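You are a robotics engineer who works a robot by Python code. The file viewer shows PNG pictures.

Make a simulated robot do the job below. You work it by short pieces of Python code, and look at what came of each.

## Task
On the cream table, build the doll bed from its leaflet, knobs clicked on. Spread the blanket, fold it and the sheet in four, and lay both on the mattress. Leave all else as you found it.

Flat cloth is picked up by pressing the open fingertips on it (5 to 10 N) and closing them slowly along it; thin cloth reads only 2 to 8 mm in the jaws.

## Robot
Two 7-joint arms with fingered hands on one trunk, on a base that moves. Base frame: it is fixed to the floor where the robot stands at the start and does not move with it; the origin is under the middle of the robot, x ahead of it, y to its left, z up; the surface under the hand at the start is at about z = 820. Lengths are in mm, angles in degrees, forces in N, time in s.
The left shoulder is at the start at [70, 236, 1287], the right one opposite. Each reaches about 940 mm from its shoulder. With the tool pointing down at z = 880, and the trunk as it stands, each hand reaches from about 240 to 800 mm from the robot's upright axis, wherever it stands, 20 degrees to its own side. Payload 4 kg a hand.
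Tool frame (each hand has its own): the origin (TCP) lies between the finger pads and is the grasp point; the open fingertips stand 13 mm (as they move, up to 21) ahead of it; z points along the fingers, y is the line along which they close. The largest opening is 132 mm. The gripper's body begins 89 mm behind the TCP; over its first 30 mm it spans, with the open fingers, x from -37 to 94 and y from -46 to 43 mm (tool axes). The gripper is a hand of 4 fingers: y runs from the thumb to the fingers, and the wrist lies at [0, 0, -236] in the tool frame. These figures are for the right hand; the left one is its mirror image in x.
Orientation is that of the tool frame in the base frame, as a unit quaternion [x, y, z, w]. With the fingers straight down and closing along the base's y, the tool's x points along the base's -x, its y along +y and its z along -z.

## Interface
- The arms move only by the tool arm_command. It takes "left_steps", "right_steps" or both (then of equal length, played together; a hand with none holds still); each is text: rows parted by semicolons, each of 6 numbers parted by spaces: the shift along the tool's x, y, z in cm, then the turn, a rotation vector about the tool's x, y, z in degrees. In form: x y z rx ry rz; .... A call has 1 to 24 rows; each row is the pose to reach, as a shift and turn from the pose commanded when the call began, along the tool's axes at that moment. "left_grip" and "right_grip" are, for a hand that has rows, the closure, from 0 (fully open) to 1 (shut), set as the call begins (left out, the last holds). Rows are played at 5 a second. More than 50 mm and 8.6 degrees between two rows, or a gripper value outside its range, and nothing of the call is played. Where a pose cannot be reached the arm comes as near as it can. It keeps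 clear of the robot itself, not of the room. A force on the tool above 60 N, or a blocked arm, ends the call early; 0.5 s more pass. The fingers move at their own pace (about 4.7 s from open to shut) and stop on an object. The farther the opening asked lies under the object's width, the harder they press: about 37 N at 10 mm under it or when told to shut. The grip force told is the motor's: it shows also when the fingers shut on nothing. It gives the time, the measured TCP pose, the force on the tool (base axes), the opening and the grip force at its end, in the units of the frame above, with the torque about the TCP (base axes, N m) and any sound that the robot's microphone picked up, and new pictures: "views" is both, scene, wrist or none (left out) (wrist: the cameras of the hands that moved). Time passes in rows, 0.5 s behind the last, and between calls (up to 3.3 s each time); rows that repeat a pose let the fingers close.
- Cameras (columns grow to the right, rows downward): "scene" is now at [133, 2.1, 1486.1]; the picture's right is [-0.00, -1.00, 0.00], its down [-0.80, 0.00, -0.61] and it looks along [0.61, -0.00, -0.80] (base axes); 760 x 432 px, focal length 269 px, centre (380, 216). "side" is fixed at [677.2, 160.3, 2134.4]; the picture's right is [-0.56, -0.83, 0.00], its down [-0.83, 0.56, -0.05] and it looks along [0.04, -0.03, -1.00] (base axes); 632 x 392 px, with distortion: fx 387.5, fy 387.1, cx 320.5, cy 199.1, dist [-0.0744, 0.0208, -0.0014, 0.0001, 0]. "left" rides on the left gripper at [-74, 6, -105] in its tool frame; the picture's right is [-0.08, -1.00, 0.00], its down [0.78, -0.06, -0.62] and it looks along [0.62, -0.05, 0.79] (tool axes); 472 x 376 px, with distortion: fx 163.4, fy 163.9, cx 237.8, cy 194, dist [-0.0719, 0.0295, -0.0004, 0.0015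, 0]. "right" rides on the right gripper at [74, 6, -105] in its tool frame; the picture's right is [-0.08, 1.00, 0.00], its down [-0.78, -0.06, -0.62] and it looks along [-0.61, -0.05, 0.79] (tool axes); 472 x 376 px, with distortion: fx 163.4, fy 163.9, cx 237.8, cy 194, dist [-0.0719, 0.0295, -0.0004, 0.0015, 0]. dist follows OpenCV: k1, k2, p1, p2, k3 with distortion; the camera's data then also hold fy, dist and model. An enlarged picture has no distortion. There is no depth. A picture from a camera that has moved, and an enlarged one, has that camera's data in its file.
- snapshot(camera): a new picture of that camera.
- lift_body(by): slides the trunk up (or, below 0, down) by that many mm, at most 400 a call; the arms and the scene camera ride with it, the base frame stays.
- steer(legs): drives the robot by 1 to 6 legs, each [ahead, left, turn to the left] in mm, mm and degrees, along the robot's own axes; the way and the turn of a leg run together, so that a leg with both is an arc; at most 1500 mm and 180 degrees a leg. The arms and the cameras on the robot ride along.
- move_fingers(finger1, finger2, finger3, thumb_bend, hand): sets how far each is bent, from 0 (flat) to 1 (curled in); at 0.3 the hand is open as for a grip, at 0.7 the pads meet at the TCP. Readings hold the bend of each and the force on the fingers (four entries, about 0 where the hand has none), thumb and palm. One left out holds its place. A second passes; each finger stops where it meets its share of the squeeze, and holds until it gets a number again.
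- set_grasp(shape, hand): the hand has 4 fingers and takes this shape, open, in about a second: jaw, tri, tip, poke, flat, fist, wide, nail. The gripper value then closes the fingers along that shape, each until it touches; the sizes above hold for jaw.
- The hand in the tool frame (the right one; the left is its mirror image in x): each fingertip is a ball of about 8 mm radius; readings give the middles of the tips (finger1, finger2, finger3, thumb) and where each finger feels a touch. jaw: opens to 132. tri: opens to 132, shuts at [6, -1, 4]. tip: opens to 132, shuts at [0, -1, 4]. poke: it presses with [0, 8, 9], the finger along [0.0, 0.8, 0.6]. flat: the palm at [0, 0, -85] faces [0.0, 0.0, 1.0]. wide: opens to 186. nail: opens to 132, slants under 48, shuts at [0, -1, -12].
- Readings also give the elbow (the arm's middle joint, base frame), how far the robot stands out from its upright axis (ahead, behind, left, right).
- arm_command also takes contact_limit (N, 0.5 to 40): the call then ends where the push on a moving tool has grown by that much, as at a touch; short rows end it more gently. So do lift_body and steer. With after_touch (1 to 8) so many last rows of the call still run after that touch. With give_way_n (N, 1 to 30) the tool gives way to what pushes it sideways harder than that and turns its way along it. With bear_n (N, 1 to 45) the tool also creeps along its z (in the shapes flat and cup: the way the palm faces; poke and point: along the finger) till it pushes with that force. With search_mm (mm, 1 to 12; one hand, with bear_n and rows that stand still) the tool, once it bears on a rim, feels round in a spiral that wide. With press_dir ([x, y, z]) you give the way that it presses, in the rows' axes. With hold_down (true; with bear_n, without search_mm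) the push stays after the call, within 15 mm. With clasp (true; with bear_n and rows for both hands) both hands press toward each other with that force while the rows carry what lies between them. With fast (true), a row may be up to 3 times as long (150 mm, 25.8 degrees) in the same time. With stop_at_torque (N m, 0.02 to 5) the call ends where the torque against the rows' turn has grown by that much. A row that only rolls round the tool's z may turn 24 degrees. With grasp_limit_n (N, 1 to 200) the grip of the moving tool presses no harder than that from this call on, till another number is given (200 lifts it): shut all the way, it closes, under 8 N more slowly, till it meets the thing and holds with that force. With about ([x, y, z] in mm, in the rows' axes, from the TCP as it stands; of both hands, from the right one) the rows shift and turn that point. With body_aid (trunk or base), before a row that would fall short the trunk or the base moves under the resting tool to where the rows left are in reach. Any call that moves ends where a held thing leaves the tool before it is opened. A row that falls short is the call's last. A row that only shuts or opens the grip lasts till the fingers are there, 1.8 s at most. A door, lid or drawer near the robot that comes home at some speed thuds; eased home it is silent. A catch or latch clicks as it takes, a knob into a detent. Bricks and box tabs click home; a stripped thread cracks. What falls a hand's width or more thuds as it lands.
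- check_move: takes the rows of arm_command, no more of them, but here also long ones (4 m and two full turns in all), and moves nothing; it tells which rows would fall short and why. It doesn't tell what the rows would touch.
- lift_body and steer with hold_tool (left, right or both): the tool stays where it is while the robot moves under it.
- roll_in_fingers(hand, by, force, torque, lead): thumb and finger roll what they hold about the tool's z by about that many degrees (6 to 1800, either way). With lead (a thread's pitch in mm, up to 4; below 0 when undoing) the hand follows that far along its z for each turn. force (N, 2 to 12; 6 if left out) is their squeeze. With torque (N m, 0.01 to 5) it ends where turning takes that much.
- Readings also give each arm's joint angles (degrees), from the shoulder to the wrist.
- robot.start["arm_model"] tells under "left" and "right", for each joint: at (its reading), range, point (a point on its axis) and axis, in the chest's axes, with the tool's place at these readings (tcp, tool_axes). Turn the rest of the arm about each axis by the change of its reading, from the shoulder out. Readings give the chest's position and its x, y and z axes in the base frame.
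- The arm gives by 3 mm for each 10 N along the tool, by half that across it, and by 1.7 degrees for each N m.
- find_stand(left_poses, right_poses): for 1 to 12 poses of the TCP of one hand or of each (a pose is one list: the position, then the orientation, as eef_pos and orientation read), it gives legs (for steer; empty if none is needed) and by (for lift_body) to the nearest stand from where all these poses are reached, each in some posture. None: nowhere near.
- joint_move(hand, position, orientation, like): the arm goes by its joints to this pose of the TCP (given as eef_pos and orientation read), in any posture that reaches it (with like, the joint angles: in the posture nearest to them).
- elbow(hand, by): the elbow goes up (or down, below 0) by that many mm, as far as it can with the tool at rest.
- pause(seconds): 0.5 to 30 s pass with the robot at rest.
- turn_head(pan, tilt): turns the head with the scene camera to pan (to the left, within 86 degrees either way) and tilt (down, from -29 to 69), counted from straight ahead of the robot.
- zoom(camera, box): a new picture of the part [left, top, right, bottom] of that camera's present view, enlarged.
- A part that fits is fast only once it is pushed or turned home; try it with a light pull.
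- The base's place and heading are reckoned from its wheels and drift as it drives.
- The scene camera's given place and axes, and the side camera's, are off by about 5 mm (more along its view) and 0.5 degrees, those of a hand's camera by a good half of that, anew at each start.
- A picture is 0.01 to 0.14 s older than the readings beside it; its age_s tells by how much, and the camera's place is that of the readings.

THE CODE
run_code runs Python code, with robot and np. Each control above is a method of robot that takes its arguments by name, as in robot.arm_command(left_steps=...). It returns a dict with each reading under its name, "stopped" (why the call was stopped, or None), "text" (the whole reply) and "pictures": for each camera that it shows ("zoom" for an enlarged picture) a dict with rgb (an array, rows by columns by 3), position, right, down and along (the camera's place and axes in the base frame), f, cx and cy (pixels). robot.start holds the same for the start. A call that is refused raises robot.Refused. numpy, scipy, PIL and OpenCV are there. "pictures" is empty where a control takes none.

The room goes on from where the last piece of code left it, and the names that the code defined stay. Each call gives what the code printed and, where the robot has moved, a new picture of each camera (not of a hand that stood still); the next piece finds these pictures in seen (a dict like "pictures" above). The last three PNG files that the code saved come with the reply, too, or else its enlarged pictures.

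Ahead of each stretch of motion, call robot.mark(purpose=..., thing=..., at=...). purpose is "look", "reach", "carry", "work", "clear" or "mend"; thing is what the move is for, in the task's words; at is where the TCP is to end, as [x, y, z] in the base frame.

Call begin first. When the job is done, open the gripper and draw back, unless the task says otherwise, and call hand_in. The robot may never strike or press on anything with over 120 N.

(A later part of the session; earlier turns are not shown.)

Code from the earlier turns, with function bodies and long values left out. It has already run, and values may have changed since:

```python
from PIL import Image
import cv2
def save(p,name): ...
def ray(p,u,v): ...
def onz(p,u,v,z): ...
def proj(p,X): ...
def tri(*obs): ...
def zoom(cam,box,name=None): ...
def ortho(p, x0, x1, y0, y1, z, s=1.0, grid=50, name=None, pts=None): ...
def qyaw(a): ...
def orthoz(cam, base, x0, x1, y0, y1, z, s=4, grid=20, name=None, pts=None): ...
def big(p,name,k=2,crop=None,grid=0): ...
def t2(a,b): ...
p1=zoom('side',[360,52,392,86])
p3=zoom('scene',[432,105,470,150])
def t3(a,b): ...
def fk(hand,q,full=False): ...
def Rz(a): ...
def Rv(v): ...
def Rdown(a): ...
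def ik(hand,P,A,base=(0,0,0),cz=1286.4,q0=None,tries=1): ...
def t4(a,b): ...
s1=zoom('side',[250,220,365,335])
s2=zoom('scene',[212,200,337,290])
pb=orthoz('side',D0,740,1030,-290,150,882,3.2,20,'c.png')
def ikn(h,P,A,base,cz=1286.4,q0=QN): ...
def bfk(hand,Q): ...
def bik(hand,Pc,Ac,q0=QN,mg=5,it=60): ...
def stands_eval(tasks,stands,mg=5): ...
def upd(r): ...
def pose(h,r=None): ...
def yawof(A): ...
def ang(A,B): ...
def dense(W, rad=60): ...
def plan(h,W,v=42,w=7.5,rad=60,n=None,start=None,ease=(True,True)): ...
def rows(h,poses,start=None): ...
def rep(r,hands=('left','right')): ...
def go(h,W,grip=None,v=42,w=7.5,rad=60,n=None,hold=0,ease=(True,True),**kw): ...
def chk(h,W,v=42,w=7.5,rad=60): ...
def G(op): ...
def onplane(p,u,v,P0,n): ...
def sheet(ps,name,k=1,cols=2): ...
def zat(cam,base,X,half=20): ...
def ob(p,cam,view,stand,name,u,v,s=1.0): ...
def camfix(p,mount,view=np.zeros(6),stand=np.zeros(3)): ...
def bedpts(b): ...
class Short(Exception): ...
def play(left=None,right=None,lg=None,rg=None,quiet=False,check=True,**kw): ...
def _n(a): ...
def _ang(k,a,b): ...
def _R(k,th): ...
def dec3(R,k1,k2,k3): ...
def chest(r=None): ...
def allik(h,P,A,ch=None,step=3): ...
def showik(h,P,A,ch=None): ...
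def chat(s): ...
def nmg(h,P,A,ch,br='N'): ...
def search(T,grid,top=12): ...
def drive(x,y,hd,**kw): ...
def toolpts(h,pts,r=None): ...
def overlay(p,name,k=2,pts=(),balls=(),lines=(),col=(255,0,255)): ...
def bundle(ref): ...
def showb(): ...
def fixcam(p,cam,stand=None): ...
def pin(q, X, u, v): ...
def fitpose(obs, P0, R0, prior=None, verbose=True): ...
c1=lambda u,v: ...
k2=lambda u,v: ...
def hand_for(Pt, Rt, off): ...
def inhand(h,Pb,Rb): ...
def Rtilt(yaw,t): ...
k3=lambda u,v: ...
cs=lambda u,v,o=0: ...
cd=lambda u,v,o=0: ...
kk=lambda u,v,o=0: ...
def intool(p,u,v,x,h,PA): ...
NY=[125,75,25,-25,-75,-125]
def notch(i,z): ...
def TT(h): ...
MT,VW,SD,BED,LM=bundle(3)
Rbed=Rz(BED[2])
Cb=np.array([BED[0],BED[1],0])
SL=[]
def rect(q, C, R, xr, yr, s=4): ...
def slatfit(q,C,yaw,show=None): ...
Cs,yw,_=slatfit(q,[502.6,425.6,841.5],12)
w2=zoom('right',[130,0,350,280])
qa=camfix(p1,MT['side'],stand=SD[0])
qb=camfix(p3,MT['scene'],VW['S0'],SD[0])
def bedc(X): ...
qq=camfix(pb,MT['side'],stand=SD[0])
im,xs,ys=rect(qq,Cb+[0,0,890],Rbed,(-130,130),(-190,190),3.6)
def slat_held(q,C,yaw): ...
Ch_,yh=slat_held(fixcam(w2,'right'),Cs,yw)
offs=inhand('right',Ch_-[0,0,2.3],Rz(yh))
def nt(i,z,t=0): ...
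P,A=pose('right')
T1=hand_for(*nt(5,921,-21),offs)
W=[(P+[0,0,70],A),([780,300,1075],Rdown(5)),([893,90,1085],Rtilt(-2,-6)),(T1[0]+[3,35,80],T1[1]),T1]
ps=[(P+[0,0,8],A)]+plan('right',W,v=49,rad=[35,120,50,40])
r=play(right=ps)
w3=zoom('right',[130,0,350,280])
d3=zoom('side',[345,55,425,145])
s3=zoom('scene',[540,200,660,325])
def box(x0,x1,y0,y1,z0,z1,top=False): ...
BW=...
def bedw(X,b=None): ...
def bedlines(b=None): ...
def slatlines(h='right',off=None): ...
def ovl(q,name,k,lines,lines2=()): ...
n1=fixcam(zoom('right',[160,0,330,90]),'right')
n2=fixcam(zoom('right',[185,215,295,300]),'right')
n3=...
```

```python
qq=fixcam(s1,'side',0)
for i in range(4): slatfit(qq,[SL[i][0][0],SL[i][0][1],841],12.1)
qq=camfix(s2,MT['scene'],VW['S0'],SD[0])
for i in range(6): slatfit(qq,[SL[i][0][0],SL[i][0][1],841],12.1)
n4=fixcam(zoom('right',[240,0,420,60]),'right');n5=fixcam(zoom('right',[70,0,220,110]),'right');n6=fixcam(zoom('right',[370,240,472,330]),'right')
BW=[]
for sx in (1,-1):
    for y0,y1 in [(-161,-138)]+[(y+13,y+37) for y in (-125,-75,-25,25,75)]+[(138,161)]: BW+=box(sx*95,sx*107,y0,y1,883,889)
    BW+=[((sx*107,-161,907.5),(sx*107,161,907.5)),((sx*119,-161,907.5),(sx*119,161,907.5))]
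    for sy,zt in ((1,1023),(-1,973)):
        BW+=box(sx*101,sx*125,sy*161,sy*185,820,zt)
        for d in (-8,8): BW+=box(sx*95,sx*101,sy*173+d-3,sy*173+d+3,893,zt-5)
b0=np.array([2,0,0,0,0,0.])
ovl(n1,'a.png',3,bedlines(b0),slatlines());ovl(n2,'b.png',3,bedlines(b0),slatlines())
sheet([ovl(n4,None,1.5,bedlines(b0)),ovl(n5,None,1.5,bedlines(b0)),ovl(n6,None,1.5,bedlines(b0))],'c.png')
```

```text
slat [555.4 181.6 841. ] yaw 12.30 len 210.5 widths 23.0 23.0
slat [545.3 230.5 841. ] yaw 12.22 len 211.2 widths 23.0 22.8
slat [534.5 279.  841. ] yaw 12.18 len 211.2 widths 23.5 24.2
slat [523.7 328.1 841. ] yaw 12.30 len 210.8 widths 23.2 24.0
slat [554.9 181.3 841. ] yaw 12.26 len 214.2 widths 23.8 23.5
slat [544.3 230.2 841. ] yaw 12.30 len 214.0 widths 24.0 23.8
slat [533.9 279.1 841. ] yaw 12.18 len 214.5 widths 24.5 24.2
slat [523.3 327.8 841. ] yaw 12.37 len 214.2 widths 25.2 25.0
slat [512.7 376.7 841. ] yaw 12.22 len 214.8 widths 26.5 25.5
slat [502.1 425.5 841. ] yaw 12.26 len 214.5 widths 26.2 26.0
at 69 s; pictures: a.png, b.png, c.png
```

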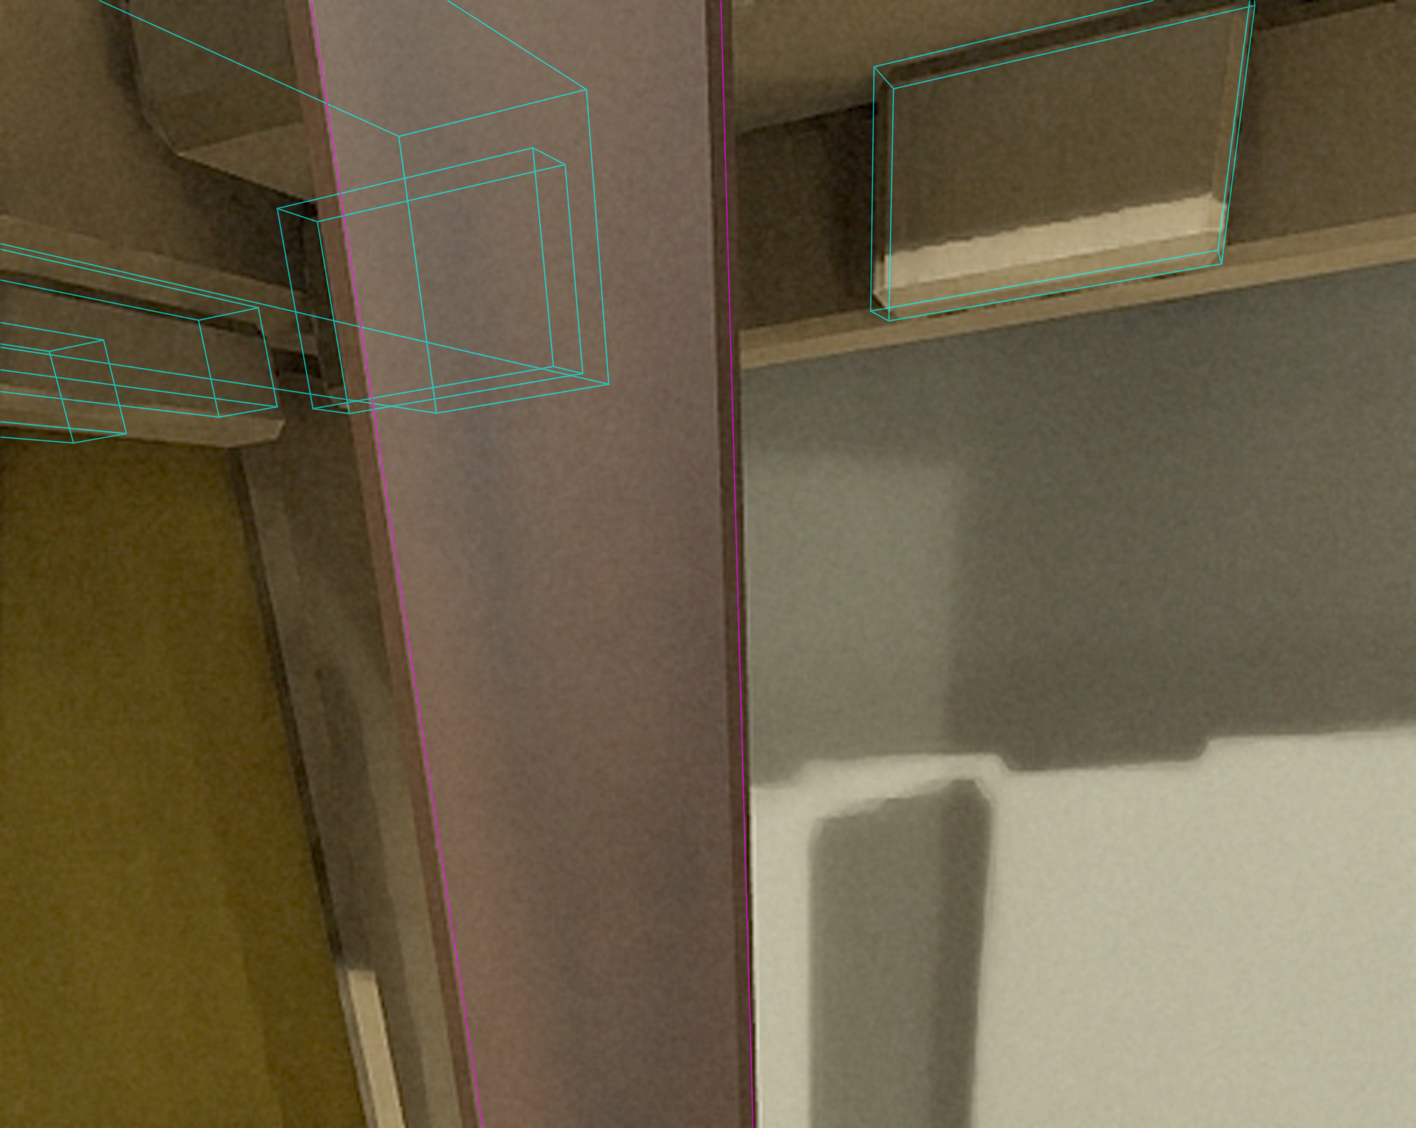

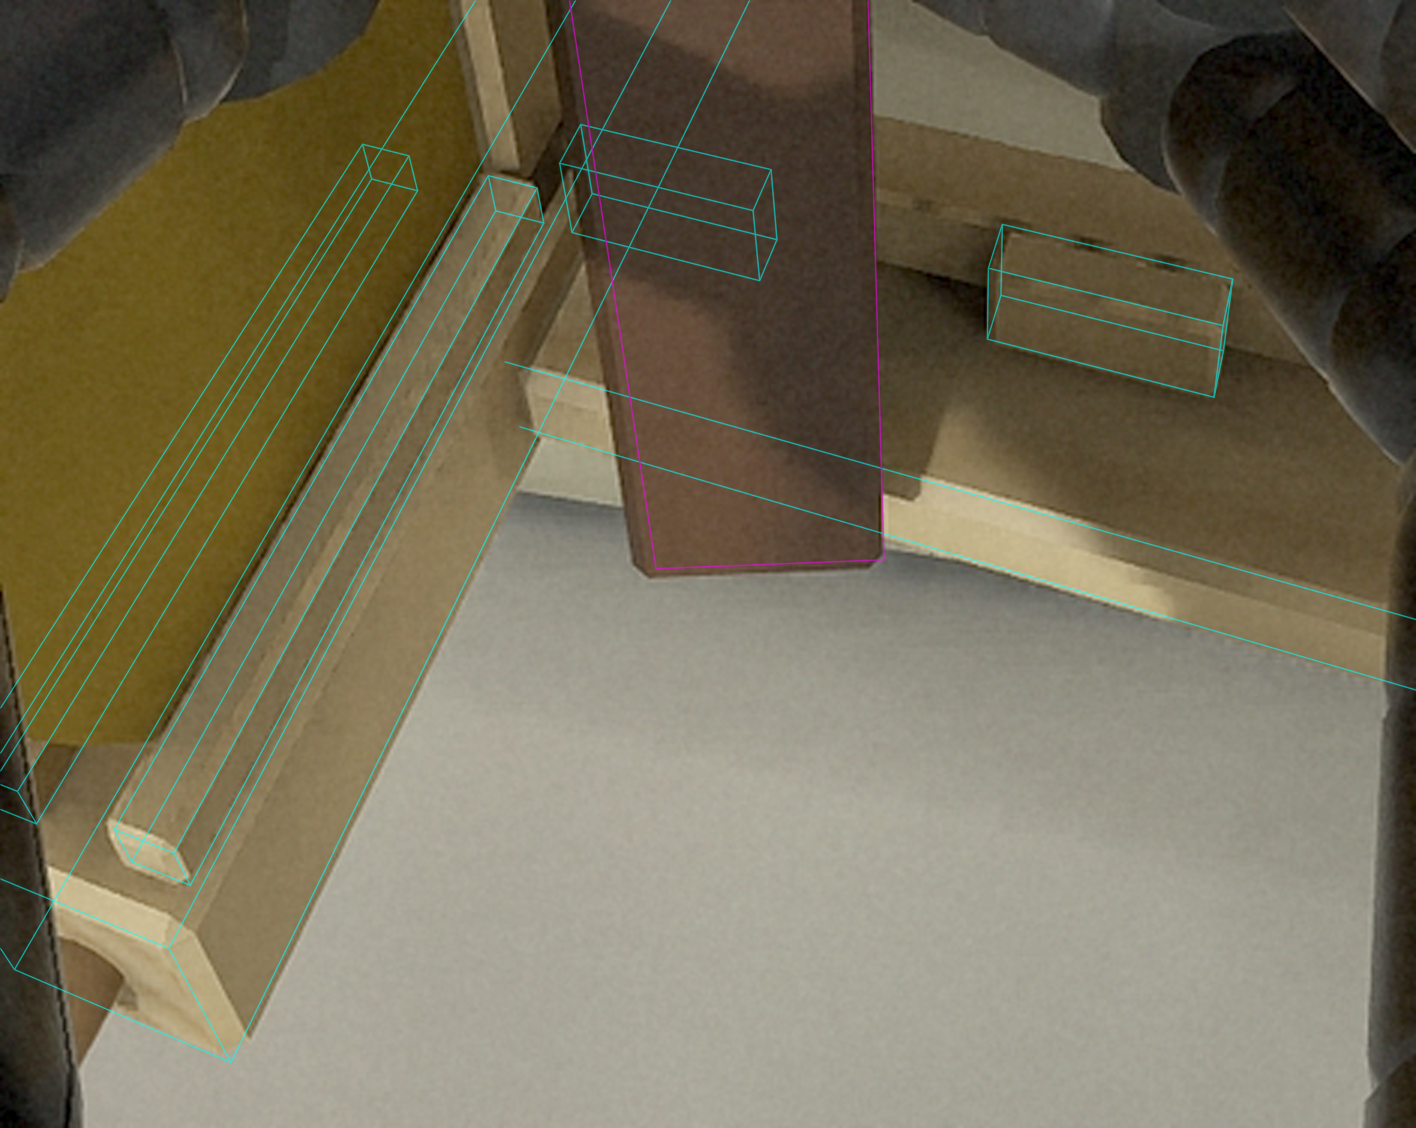

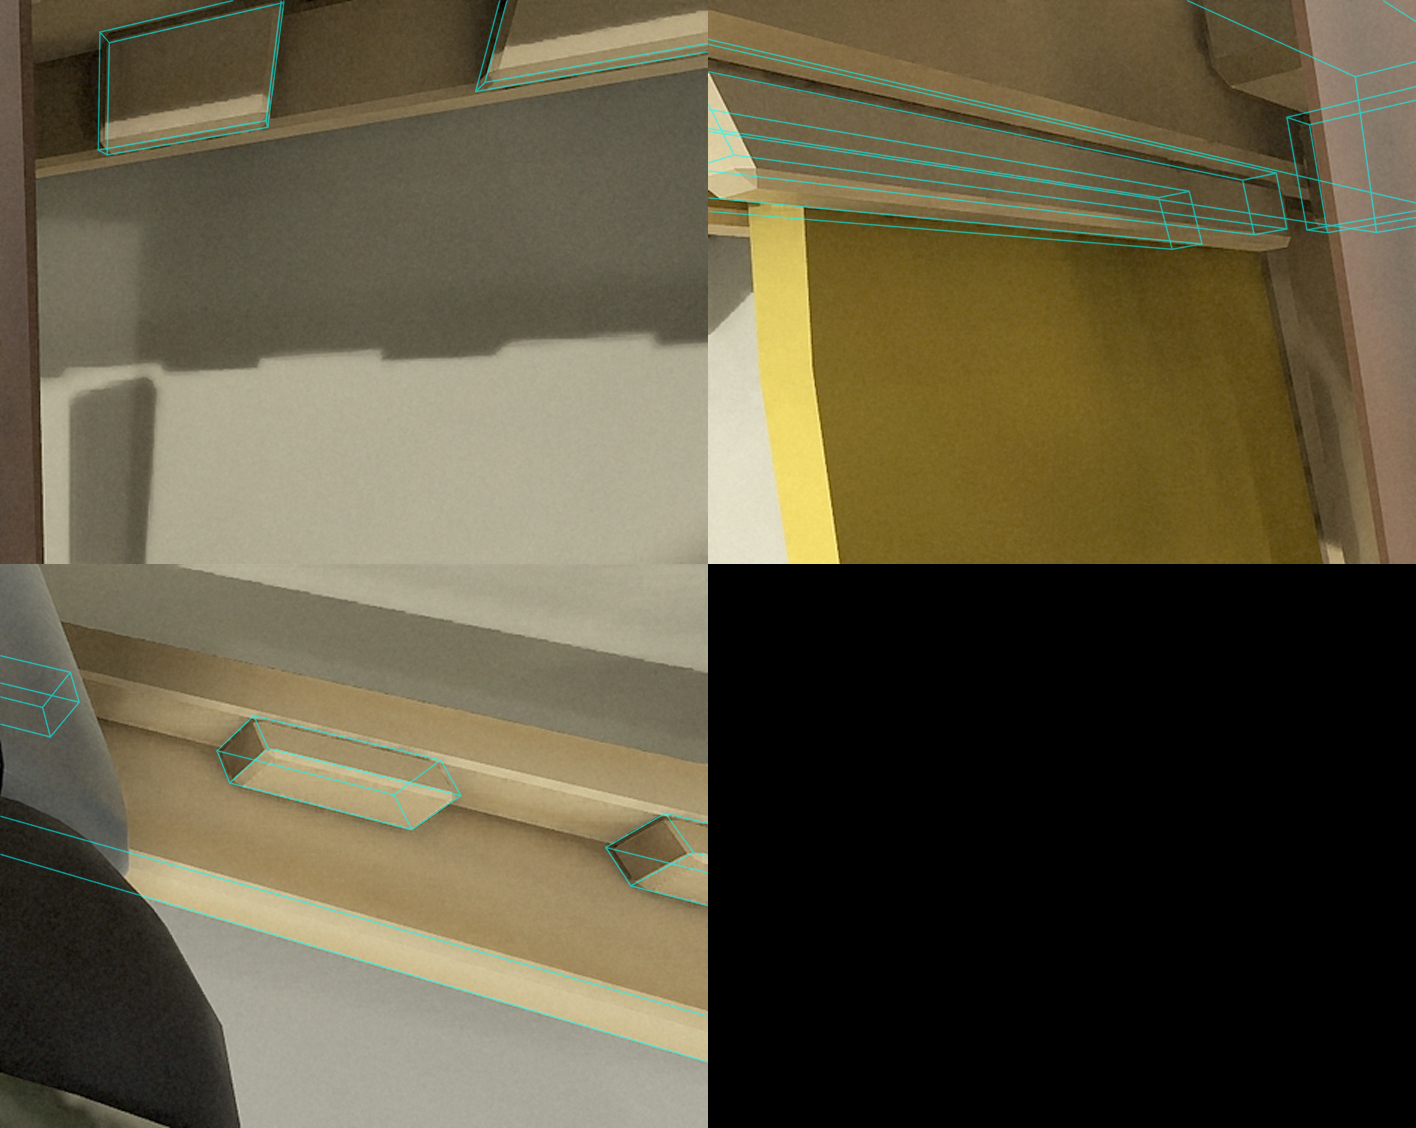

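```python
P,A=pose('right')
offs=(np.array([-0.3,-2.5,3.9]),A.T@Rz(-0.27)@A@offs[1])
def slat_target(i,z,t,b,dy=0):
    C=bedw([0,NY[i]+dy,z],b);return hand_for(C,Rbed@Rv(b[3:])@Rv([t,0,0]),offs)
b0=np.array([2,0.2,0,0,0,0.])
print('now',bedc(P+A@offs[0]),'target hand',slat_target(5,921,-21,b0,1)[0],P)
ps=[slat_target(5,z,-21,b0,1.0) for z in (920,918,915,912,908,903,898,894,891,888,886,884)]
robot.mark(purpose='carry',thing='slat',at=ps[-3][0].tolist())
r=play(right=ps,contact_limit=2.5)
P,A=pose('right');print('slat now',bedc(P+A@offs[0]))
n1=fixcam(zoom('right',[160,0,330,90]),'right');n2=fixcam(zoom('right',[185,215,295,300]),'right')
ovl(n2,'b.png',3,bedlines(b0),slatlines())
s3=zoom('scene',[560,250,650,330]);big(s3,'c.png')
```

```text
now [  -1.8 -124.7  922.7] target hand [ 878.4 -182.4  923.7] [ 874.6 -183.   925.5]
right P [ 879.5 -182.5  894.4] yaw -3.3 z-axis [-0.024, -0.357, -0.934] F [-0.6, -0.2, 0.7] T [0.05, -0.09, 0.05] gap 21.4 grip 14.3 q [73, 51, -120, 53, -56, -4, 24] elb [664.8, -76.9, 1369.0]
t 72.0 stopped: stopped in row 11 (right hand): the force on the tool changed by as much as was asked; the commanded pose now lies on the row's line, as far along as the tool got | right_touch: [[23.4, 8.7, 3.8], [0.2, 8.7, 3.6], [-23.0, 8.8, 3.6], [0.1, -15.6, 2.8]] | right joints allow a turn about the tool's z of: [170.0, -210.0] | stopped in row 11 (right hand): the force on the tool changed by as much as was asked; the commanded pose now lies on the row's line, as far along as the tool got
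slat now [   3.1 -123.8  891.7]
at 72 s; pictures: scene, right, side, b.png, c.png
```

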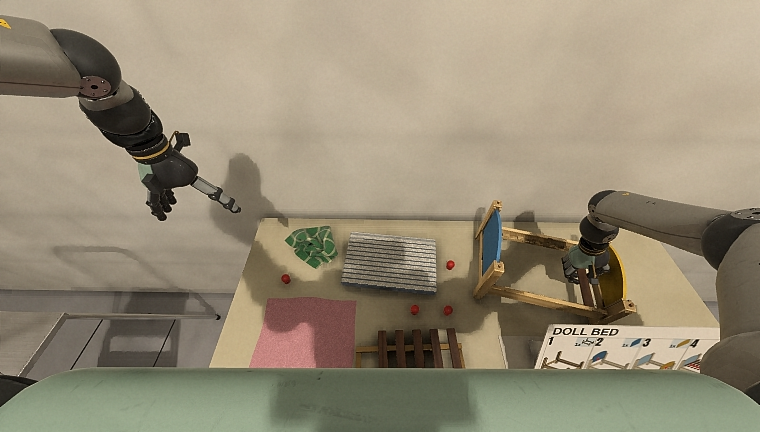

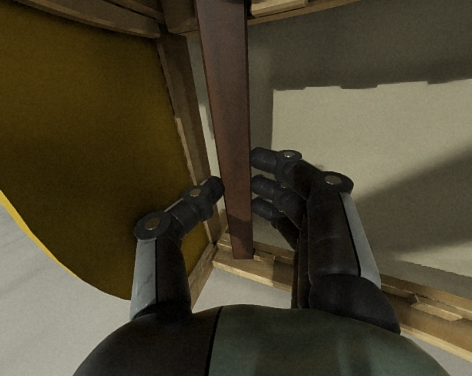

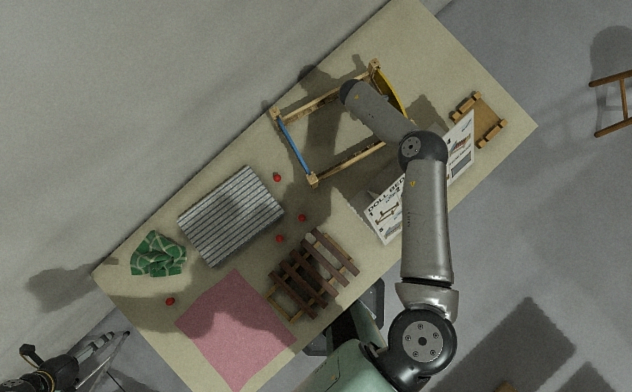

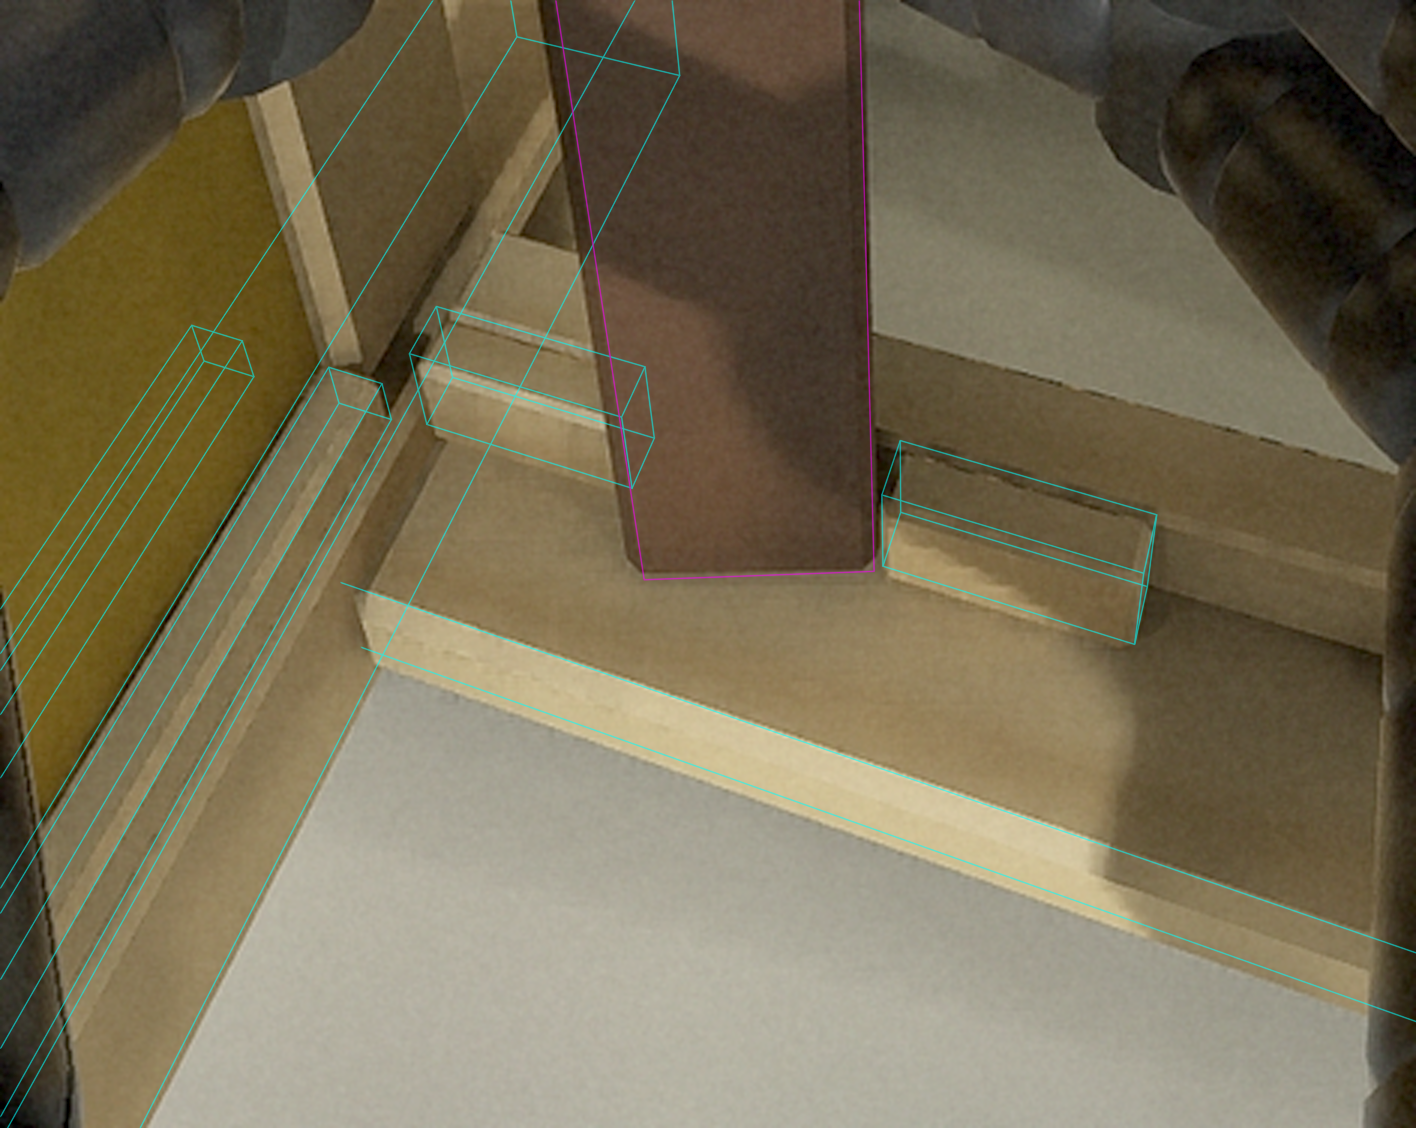

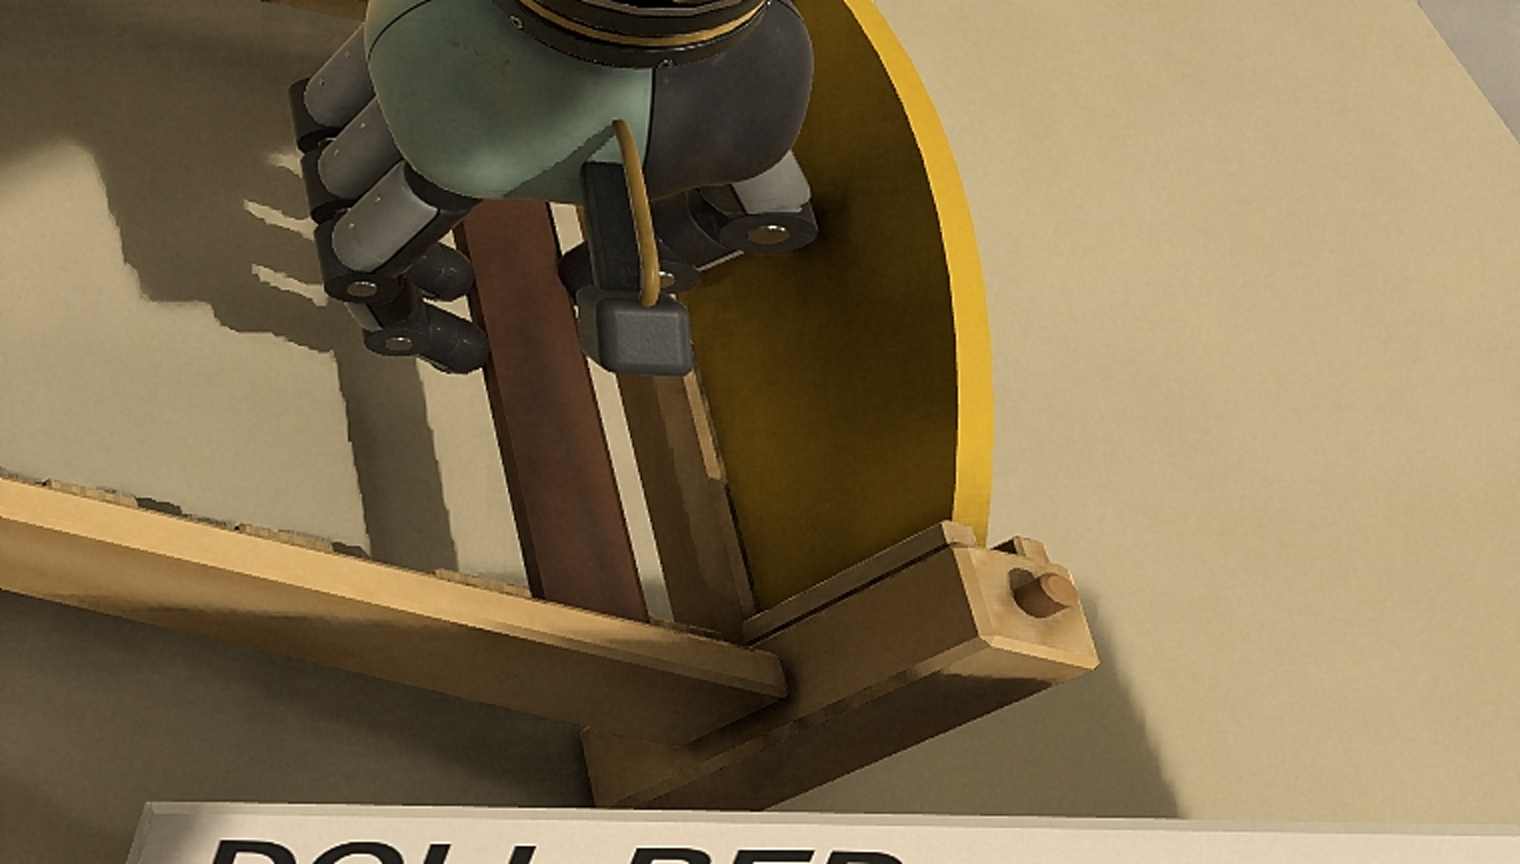

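```python
robot.mark(purpose='clear',thing='slat',at=(P+[0,15,60]).tolist())
r=play(right=[(P,A)],rg=G(30))
n1=fixcam(zoom('right',[160,0,330,90]),'right');n2=fixcam(zoom('right',[185,215,295,300]),'right')
ovl(n2,'b.png',2,bedlines(b0))
s3=zoom('scene',[560,250,650,330]);big(s3,'c.png')
```

```text
right P [ 878.8 -182.3  894.3] yaw -3.3 z-axis [-0.024, -0.357, -0.934] F [-0.9, 0.1, 0.8] T [0.02, -0.13, 0.07] gap 28.5 grip 0.0 q [73, 51, -120, 54, -56, -4, 24] elb [664.8, -76.9, 1369.0]
t 73.9 stopped: None | left_mean force: [-0.08, 0.21, 0.17] | right_mean force: [-0.81, -0.03, 0.82] | right joints allow a turn about the tool's z of: [170.0, -210.0]
at 74 s; pictures: scene, right, side, b.png, c.png
```

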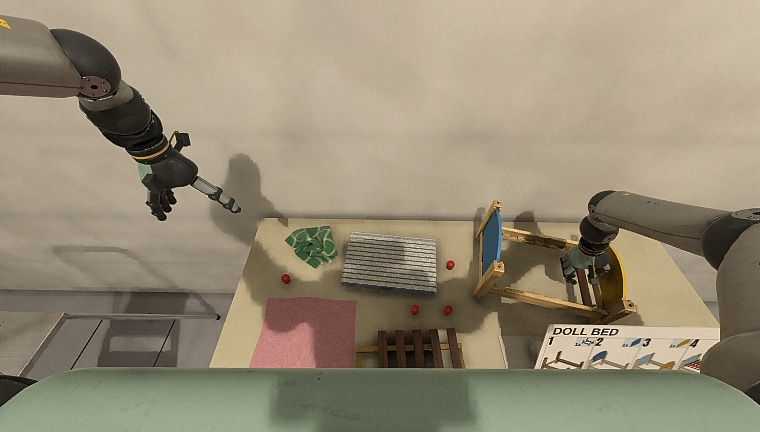

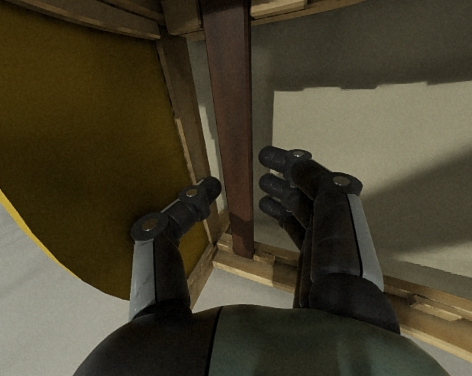

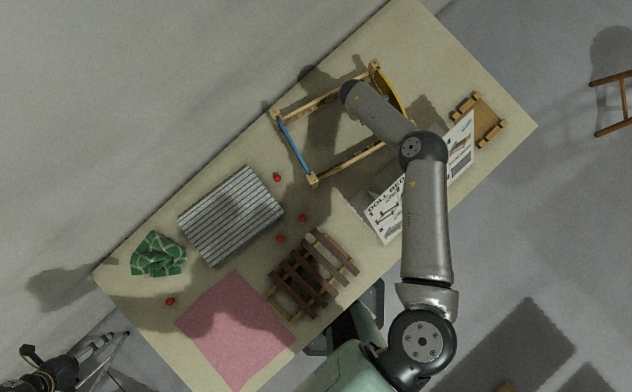

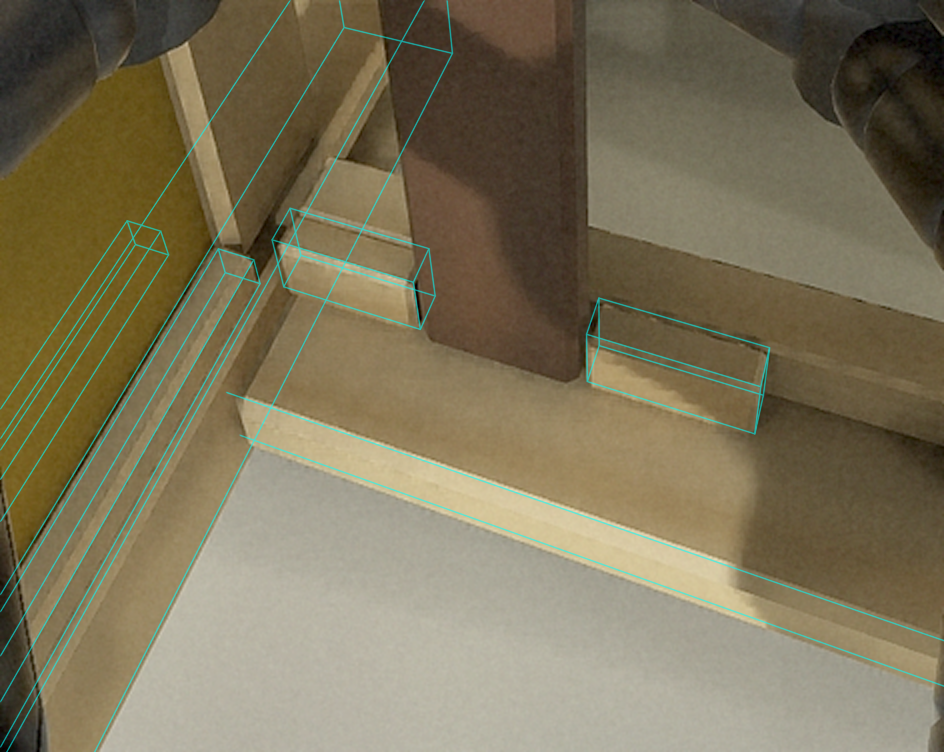

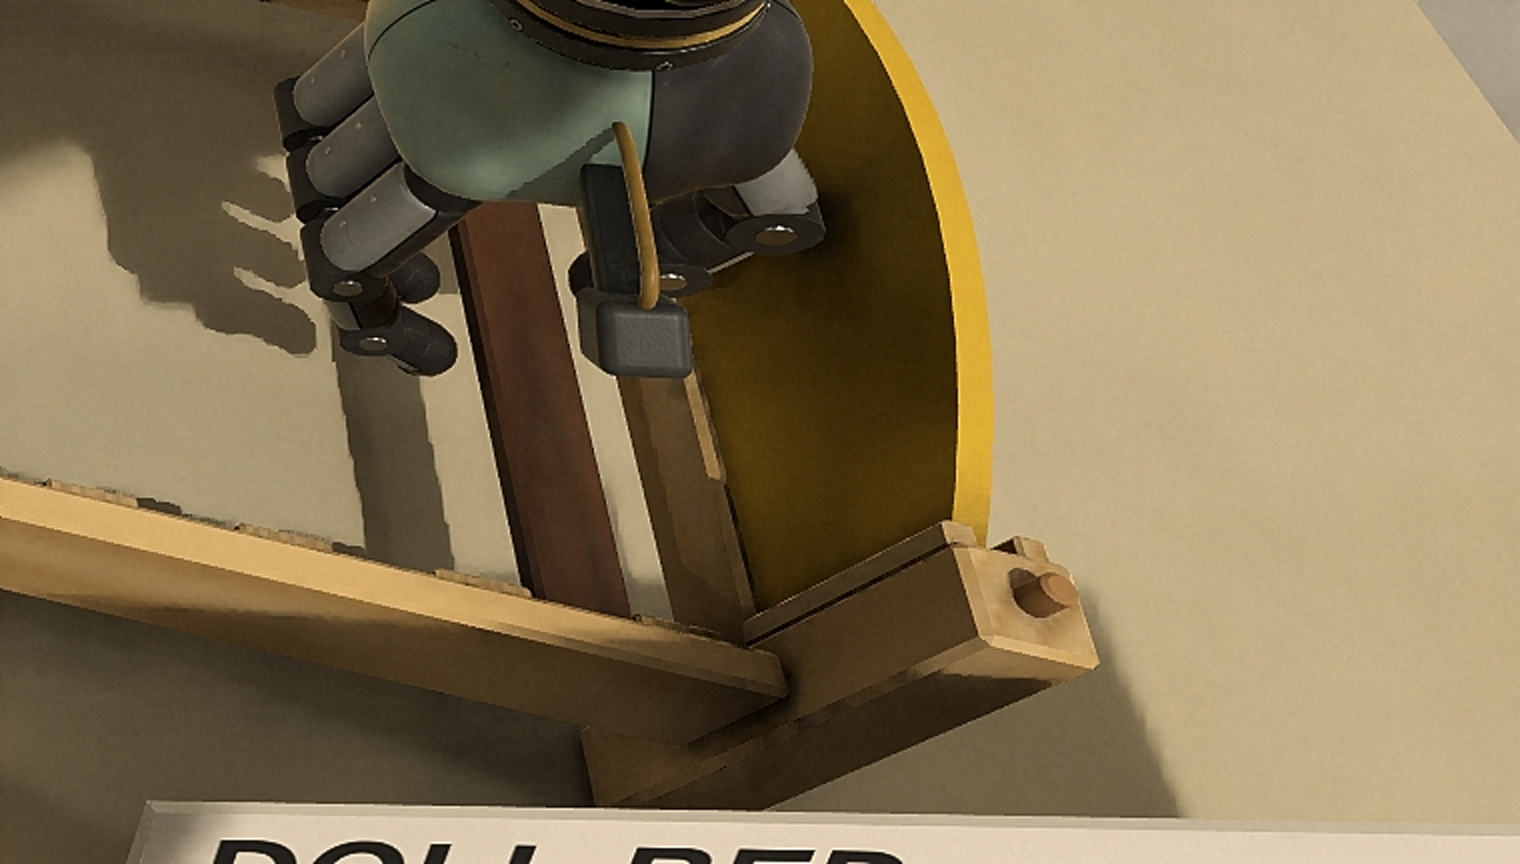

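```python
def to_slat(i,d=(2.1,1.5),tilt=0):
    P,A=pose('right');C=SL[i][0]+[d[0],d[1],0];As=Rdown(12.2)
    up=P+[0,0,45]+Rbed@[0,{-1:6,0:0,1:-6}[int(np.sign(tilt))],0]
    W=[(up,A)]
    yb=bedc(P)[1]
    if yb>60: W+=[(bedw([0,112,1075]),Rtilt(-2,tilt*0.7)),([800,260,1085],Rdown(5))]
    elif yb>-40: W+=[(bedw([0,min(yb+40,90),1070]),Rtilt(-2,tilt*0.3)),([800,260,1085],Rdown(5))]
    else: W+=[(bedw([0,70,1070]),Rtilt(-2,tilt*0.3)),([800,260,1085],Rdown(5))]
    W+=[([C[0],C[1],935],As),([C[0],C[1],884],As)]
    ps=plan('right',W,v=49.5,rad=[25,50,90,35]);print(len(ps),'rows; lowest over headboard',min(p[2] for p,a in ps if 110<bedc(p)[1]<240 and bedc(p)[0]>-170 and not (yb>60 and bedc(p)[1]<128)))
    robot.mark(purpose='reach',thing='slat',at=[C[0],C[1],844])
    return play(right=ps,rg=G(31))
def meas_slat(i,d=(2.1,1.5)):
    q=fixcam(zoom('right',[165,0,315,250]),'right');C=SL[i][0]+[d[0],d[1],0];C[2]=842.5
    C,yw,L=slatfit(q,C,12.2,'a.png');C=C+Rz(yw)@[(211-L)/2,0,0]
    print('centre by near end',C,'expected',SL[i][0]+[d[0],d[1],0]);return C,yw
r=to_slat(4,tilt=-21);Cs,yw=meas_slat(4)
```

```text
20 rows; lowest over headboard 1072.9180099463172
right P [513.8 377.8 884. ] yaw 12.3 z-axis [-0.002, -0.0, -1.0] F [-0.1, -0.3, -0.4] T [0.06, -0.02, 0.0] gap 29.4 grip 0.1 q [66, 4, -123, 112, -66, -35, 105] elb [704.9, 189.1, 1298.0]
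t 78.9 stopped: None | right joints allow a turn about the tool's z of: [70.0, -290.0]
slat [515.  378.1 842.5] yaw 12.20 len 209.5 widths 23.8 22.8
centre by near end [515.7 378.2 842.5] expected [515.2 377.9 842. ]
at 79 s; pictures: scene, right, side, a.png
```

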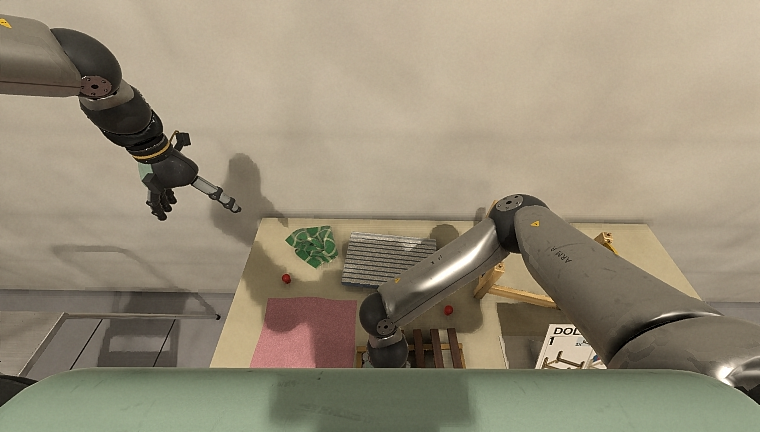

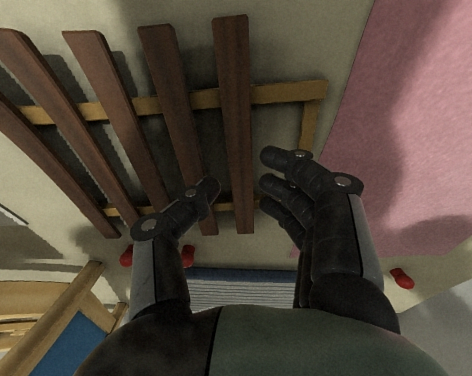

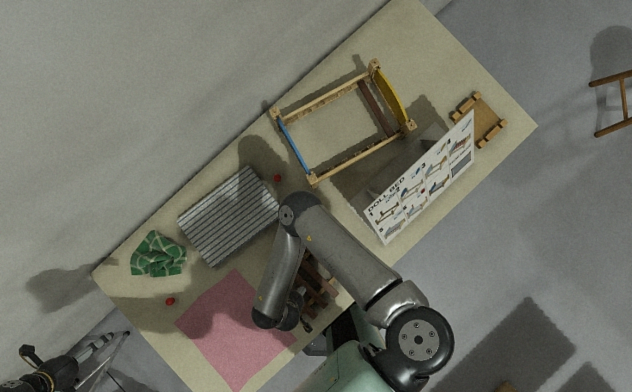

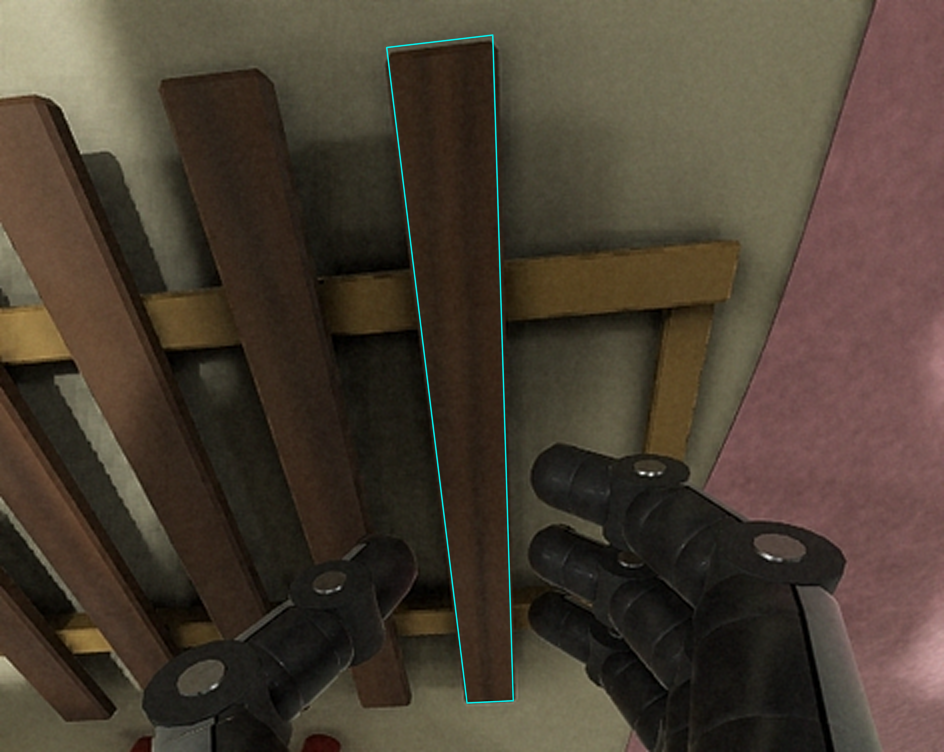

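```python
def grab_slat(Cs,yw):
    global offs
    As=Rdown(yw);Pg=np.array([Cs[0],Cs[1],844.6])+Rz(yw)@[0,1.6,0]
    r=go('right',[(Pg+[0,0,20],As),(Pg,As)],v=16,rad=10,quiet=True)
    r=play(right=[pose('right')],rg=1.0,grasp_limit_n=14)
    assert 19<r['right_finger_gap']<25
    T=np.array(r['right_touch']);P,A=pose('right')
    o=A.T@(np.array([Cs[0],Cs[1],841.2])-P);o[1]=(T[:3,1].mean()+T[3,1])/2-0.3
    offs=(o,A.T@Rz(yawof(A)-0.45));print('in hand',o)
def carry_slat(i,t,b,dy=0,zh=919):
    P,A=pose('right');T1=slat_target(i,zh,t,b,dy)
    W=[(P+[0,0,70],A),([790,290,1080],Rdown(5))]
    if i==0: W+=[(bedw([0,108,1085]),Rtilt(-3,t*0.9)),(slat_target(i,1000,t,b,-12)[0],T1[1]),T1];rad=[35,120,45,40]
    elif i==1: W+=[(bedw([0,85,1085]),Rtilt(-3,t*0.6)),(slat_target(i,1000,t,b,0)[0],T1[1]),T1];rad=[35,120,60,40]
    else: W+=[(bedw([0,120,1085]),Rdown(-2)),(T1[0]+[0,0,85],T1[1]),T1];rad=[35,120,50,50]
    ps=[(P+[0,0,8],A)]+plan('right',W,v=49,rad=rad)
    print(len(ps),[bedc(p).round().astype(int).tolist() for p,a in ps if bedc(p)[1]<260])
    robot.mark(purpose='carry',thing='slat',at=(T1[0]-[0,0,30]).tolist())
    return play(right=ps)
def look_bed(b):
    global n1,n2
    n1=fixcam(zoom('right',[125,0,335,70]),'right');n2=fixcam(zoom('right',[185,215,295,300]),'right')
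    a=ovl(n1,None,3,bedlines(b),slatlines())[:700];c=ovl(n2,None,3,bedlines(b),slatlines())[100:800]
    Image.fromarray(np.vstack([a,c])).save('a.png')
def slatlines(h='right',off=None):
    off=off or offs;P,A=pose(h);C=P+A@off[0];R=A@off[1]
    return [(C+R@a,C+R@b) for a,b in box(-105.5,105.5,-11.5,11.5,-3,1.7,top=True)]
grab_slat(Cs,yw)
b0=np.array([2,0.2,0.7,0,0,0.])
r=carry_slat(0,18,b0,-1);look_bed(b0)
```

```text
right P [516.7 379.1 844.5] yaw 12.3 z-axis [-0.002, -0.002, -1.0] F [-0.1, -0.2, -0.2] T [0.04, -0.01, 0.0] gap 19.6 grip 14.2 q [62, 4, -125, 105, -60, -36, 98] elb [694.0, 185.0, 1277.0]
t 81.3 stopped: None | left_mean force: [0.14, 0.06, 0.38] | right_mean force: [-0.04, -0.21, -0.03] | right_touch: [[22.9, 11.0, 5.0], [-0.6, 10.9, 5.3], [-23.7, 11.3, 4.4], [-0.7, -13.7, 3.0]] | right joints allow a turn about the tool's z of: [90.0, -280.0]
in hand [ 1.1 -1.6  3.3]
19 [[-65, 237, 1082], [-43, 194, 1083], [-22, 152, 1084], [-2, 115, 1069], [2, 113, 1022], [3, 118, 975], [3, 122, 940], [3, 125, 923]]
right P [895.8  60.5 923.8] yaw -3.6 z-axis [0.023, 0.306, -0.952] F [0.1, -0.8, -1.4] T [0.22, 0.02, -0.01] gap 19.6 grip 13.9 q [77, 55, -115, 72, -43, 18, 36] elb [656.0, -94.9, 1392.0]
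t 86.1 stopped: None | right_touch: [[23.0, 10.8, 5.5], [0.1, 11.2, 5.4], [-22.7, 11.0, 5.3], [0.2, -12.6, 2.5]] | right joints allow a turn about the tool's z of: [150.0, -220.0]
at 86 s; pictures: scene, right, side, a.png
```

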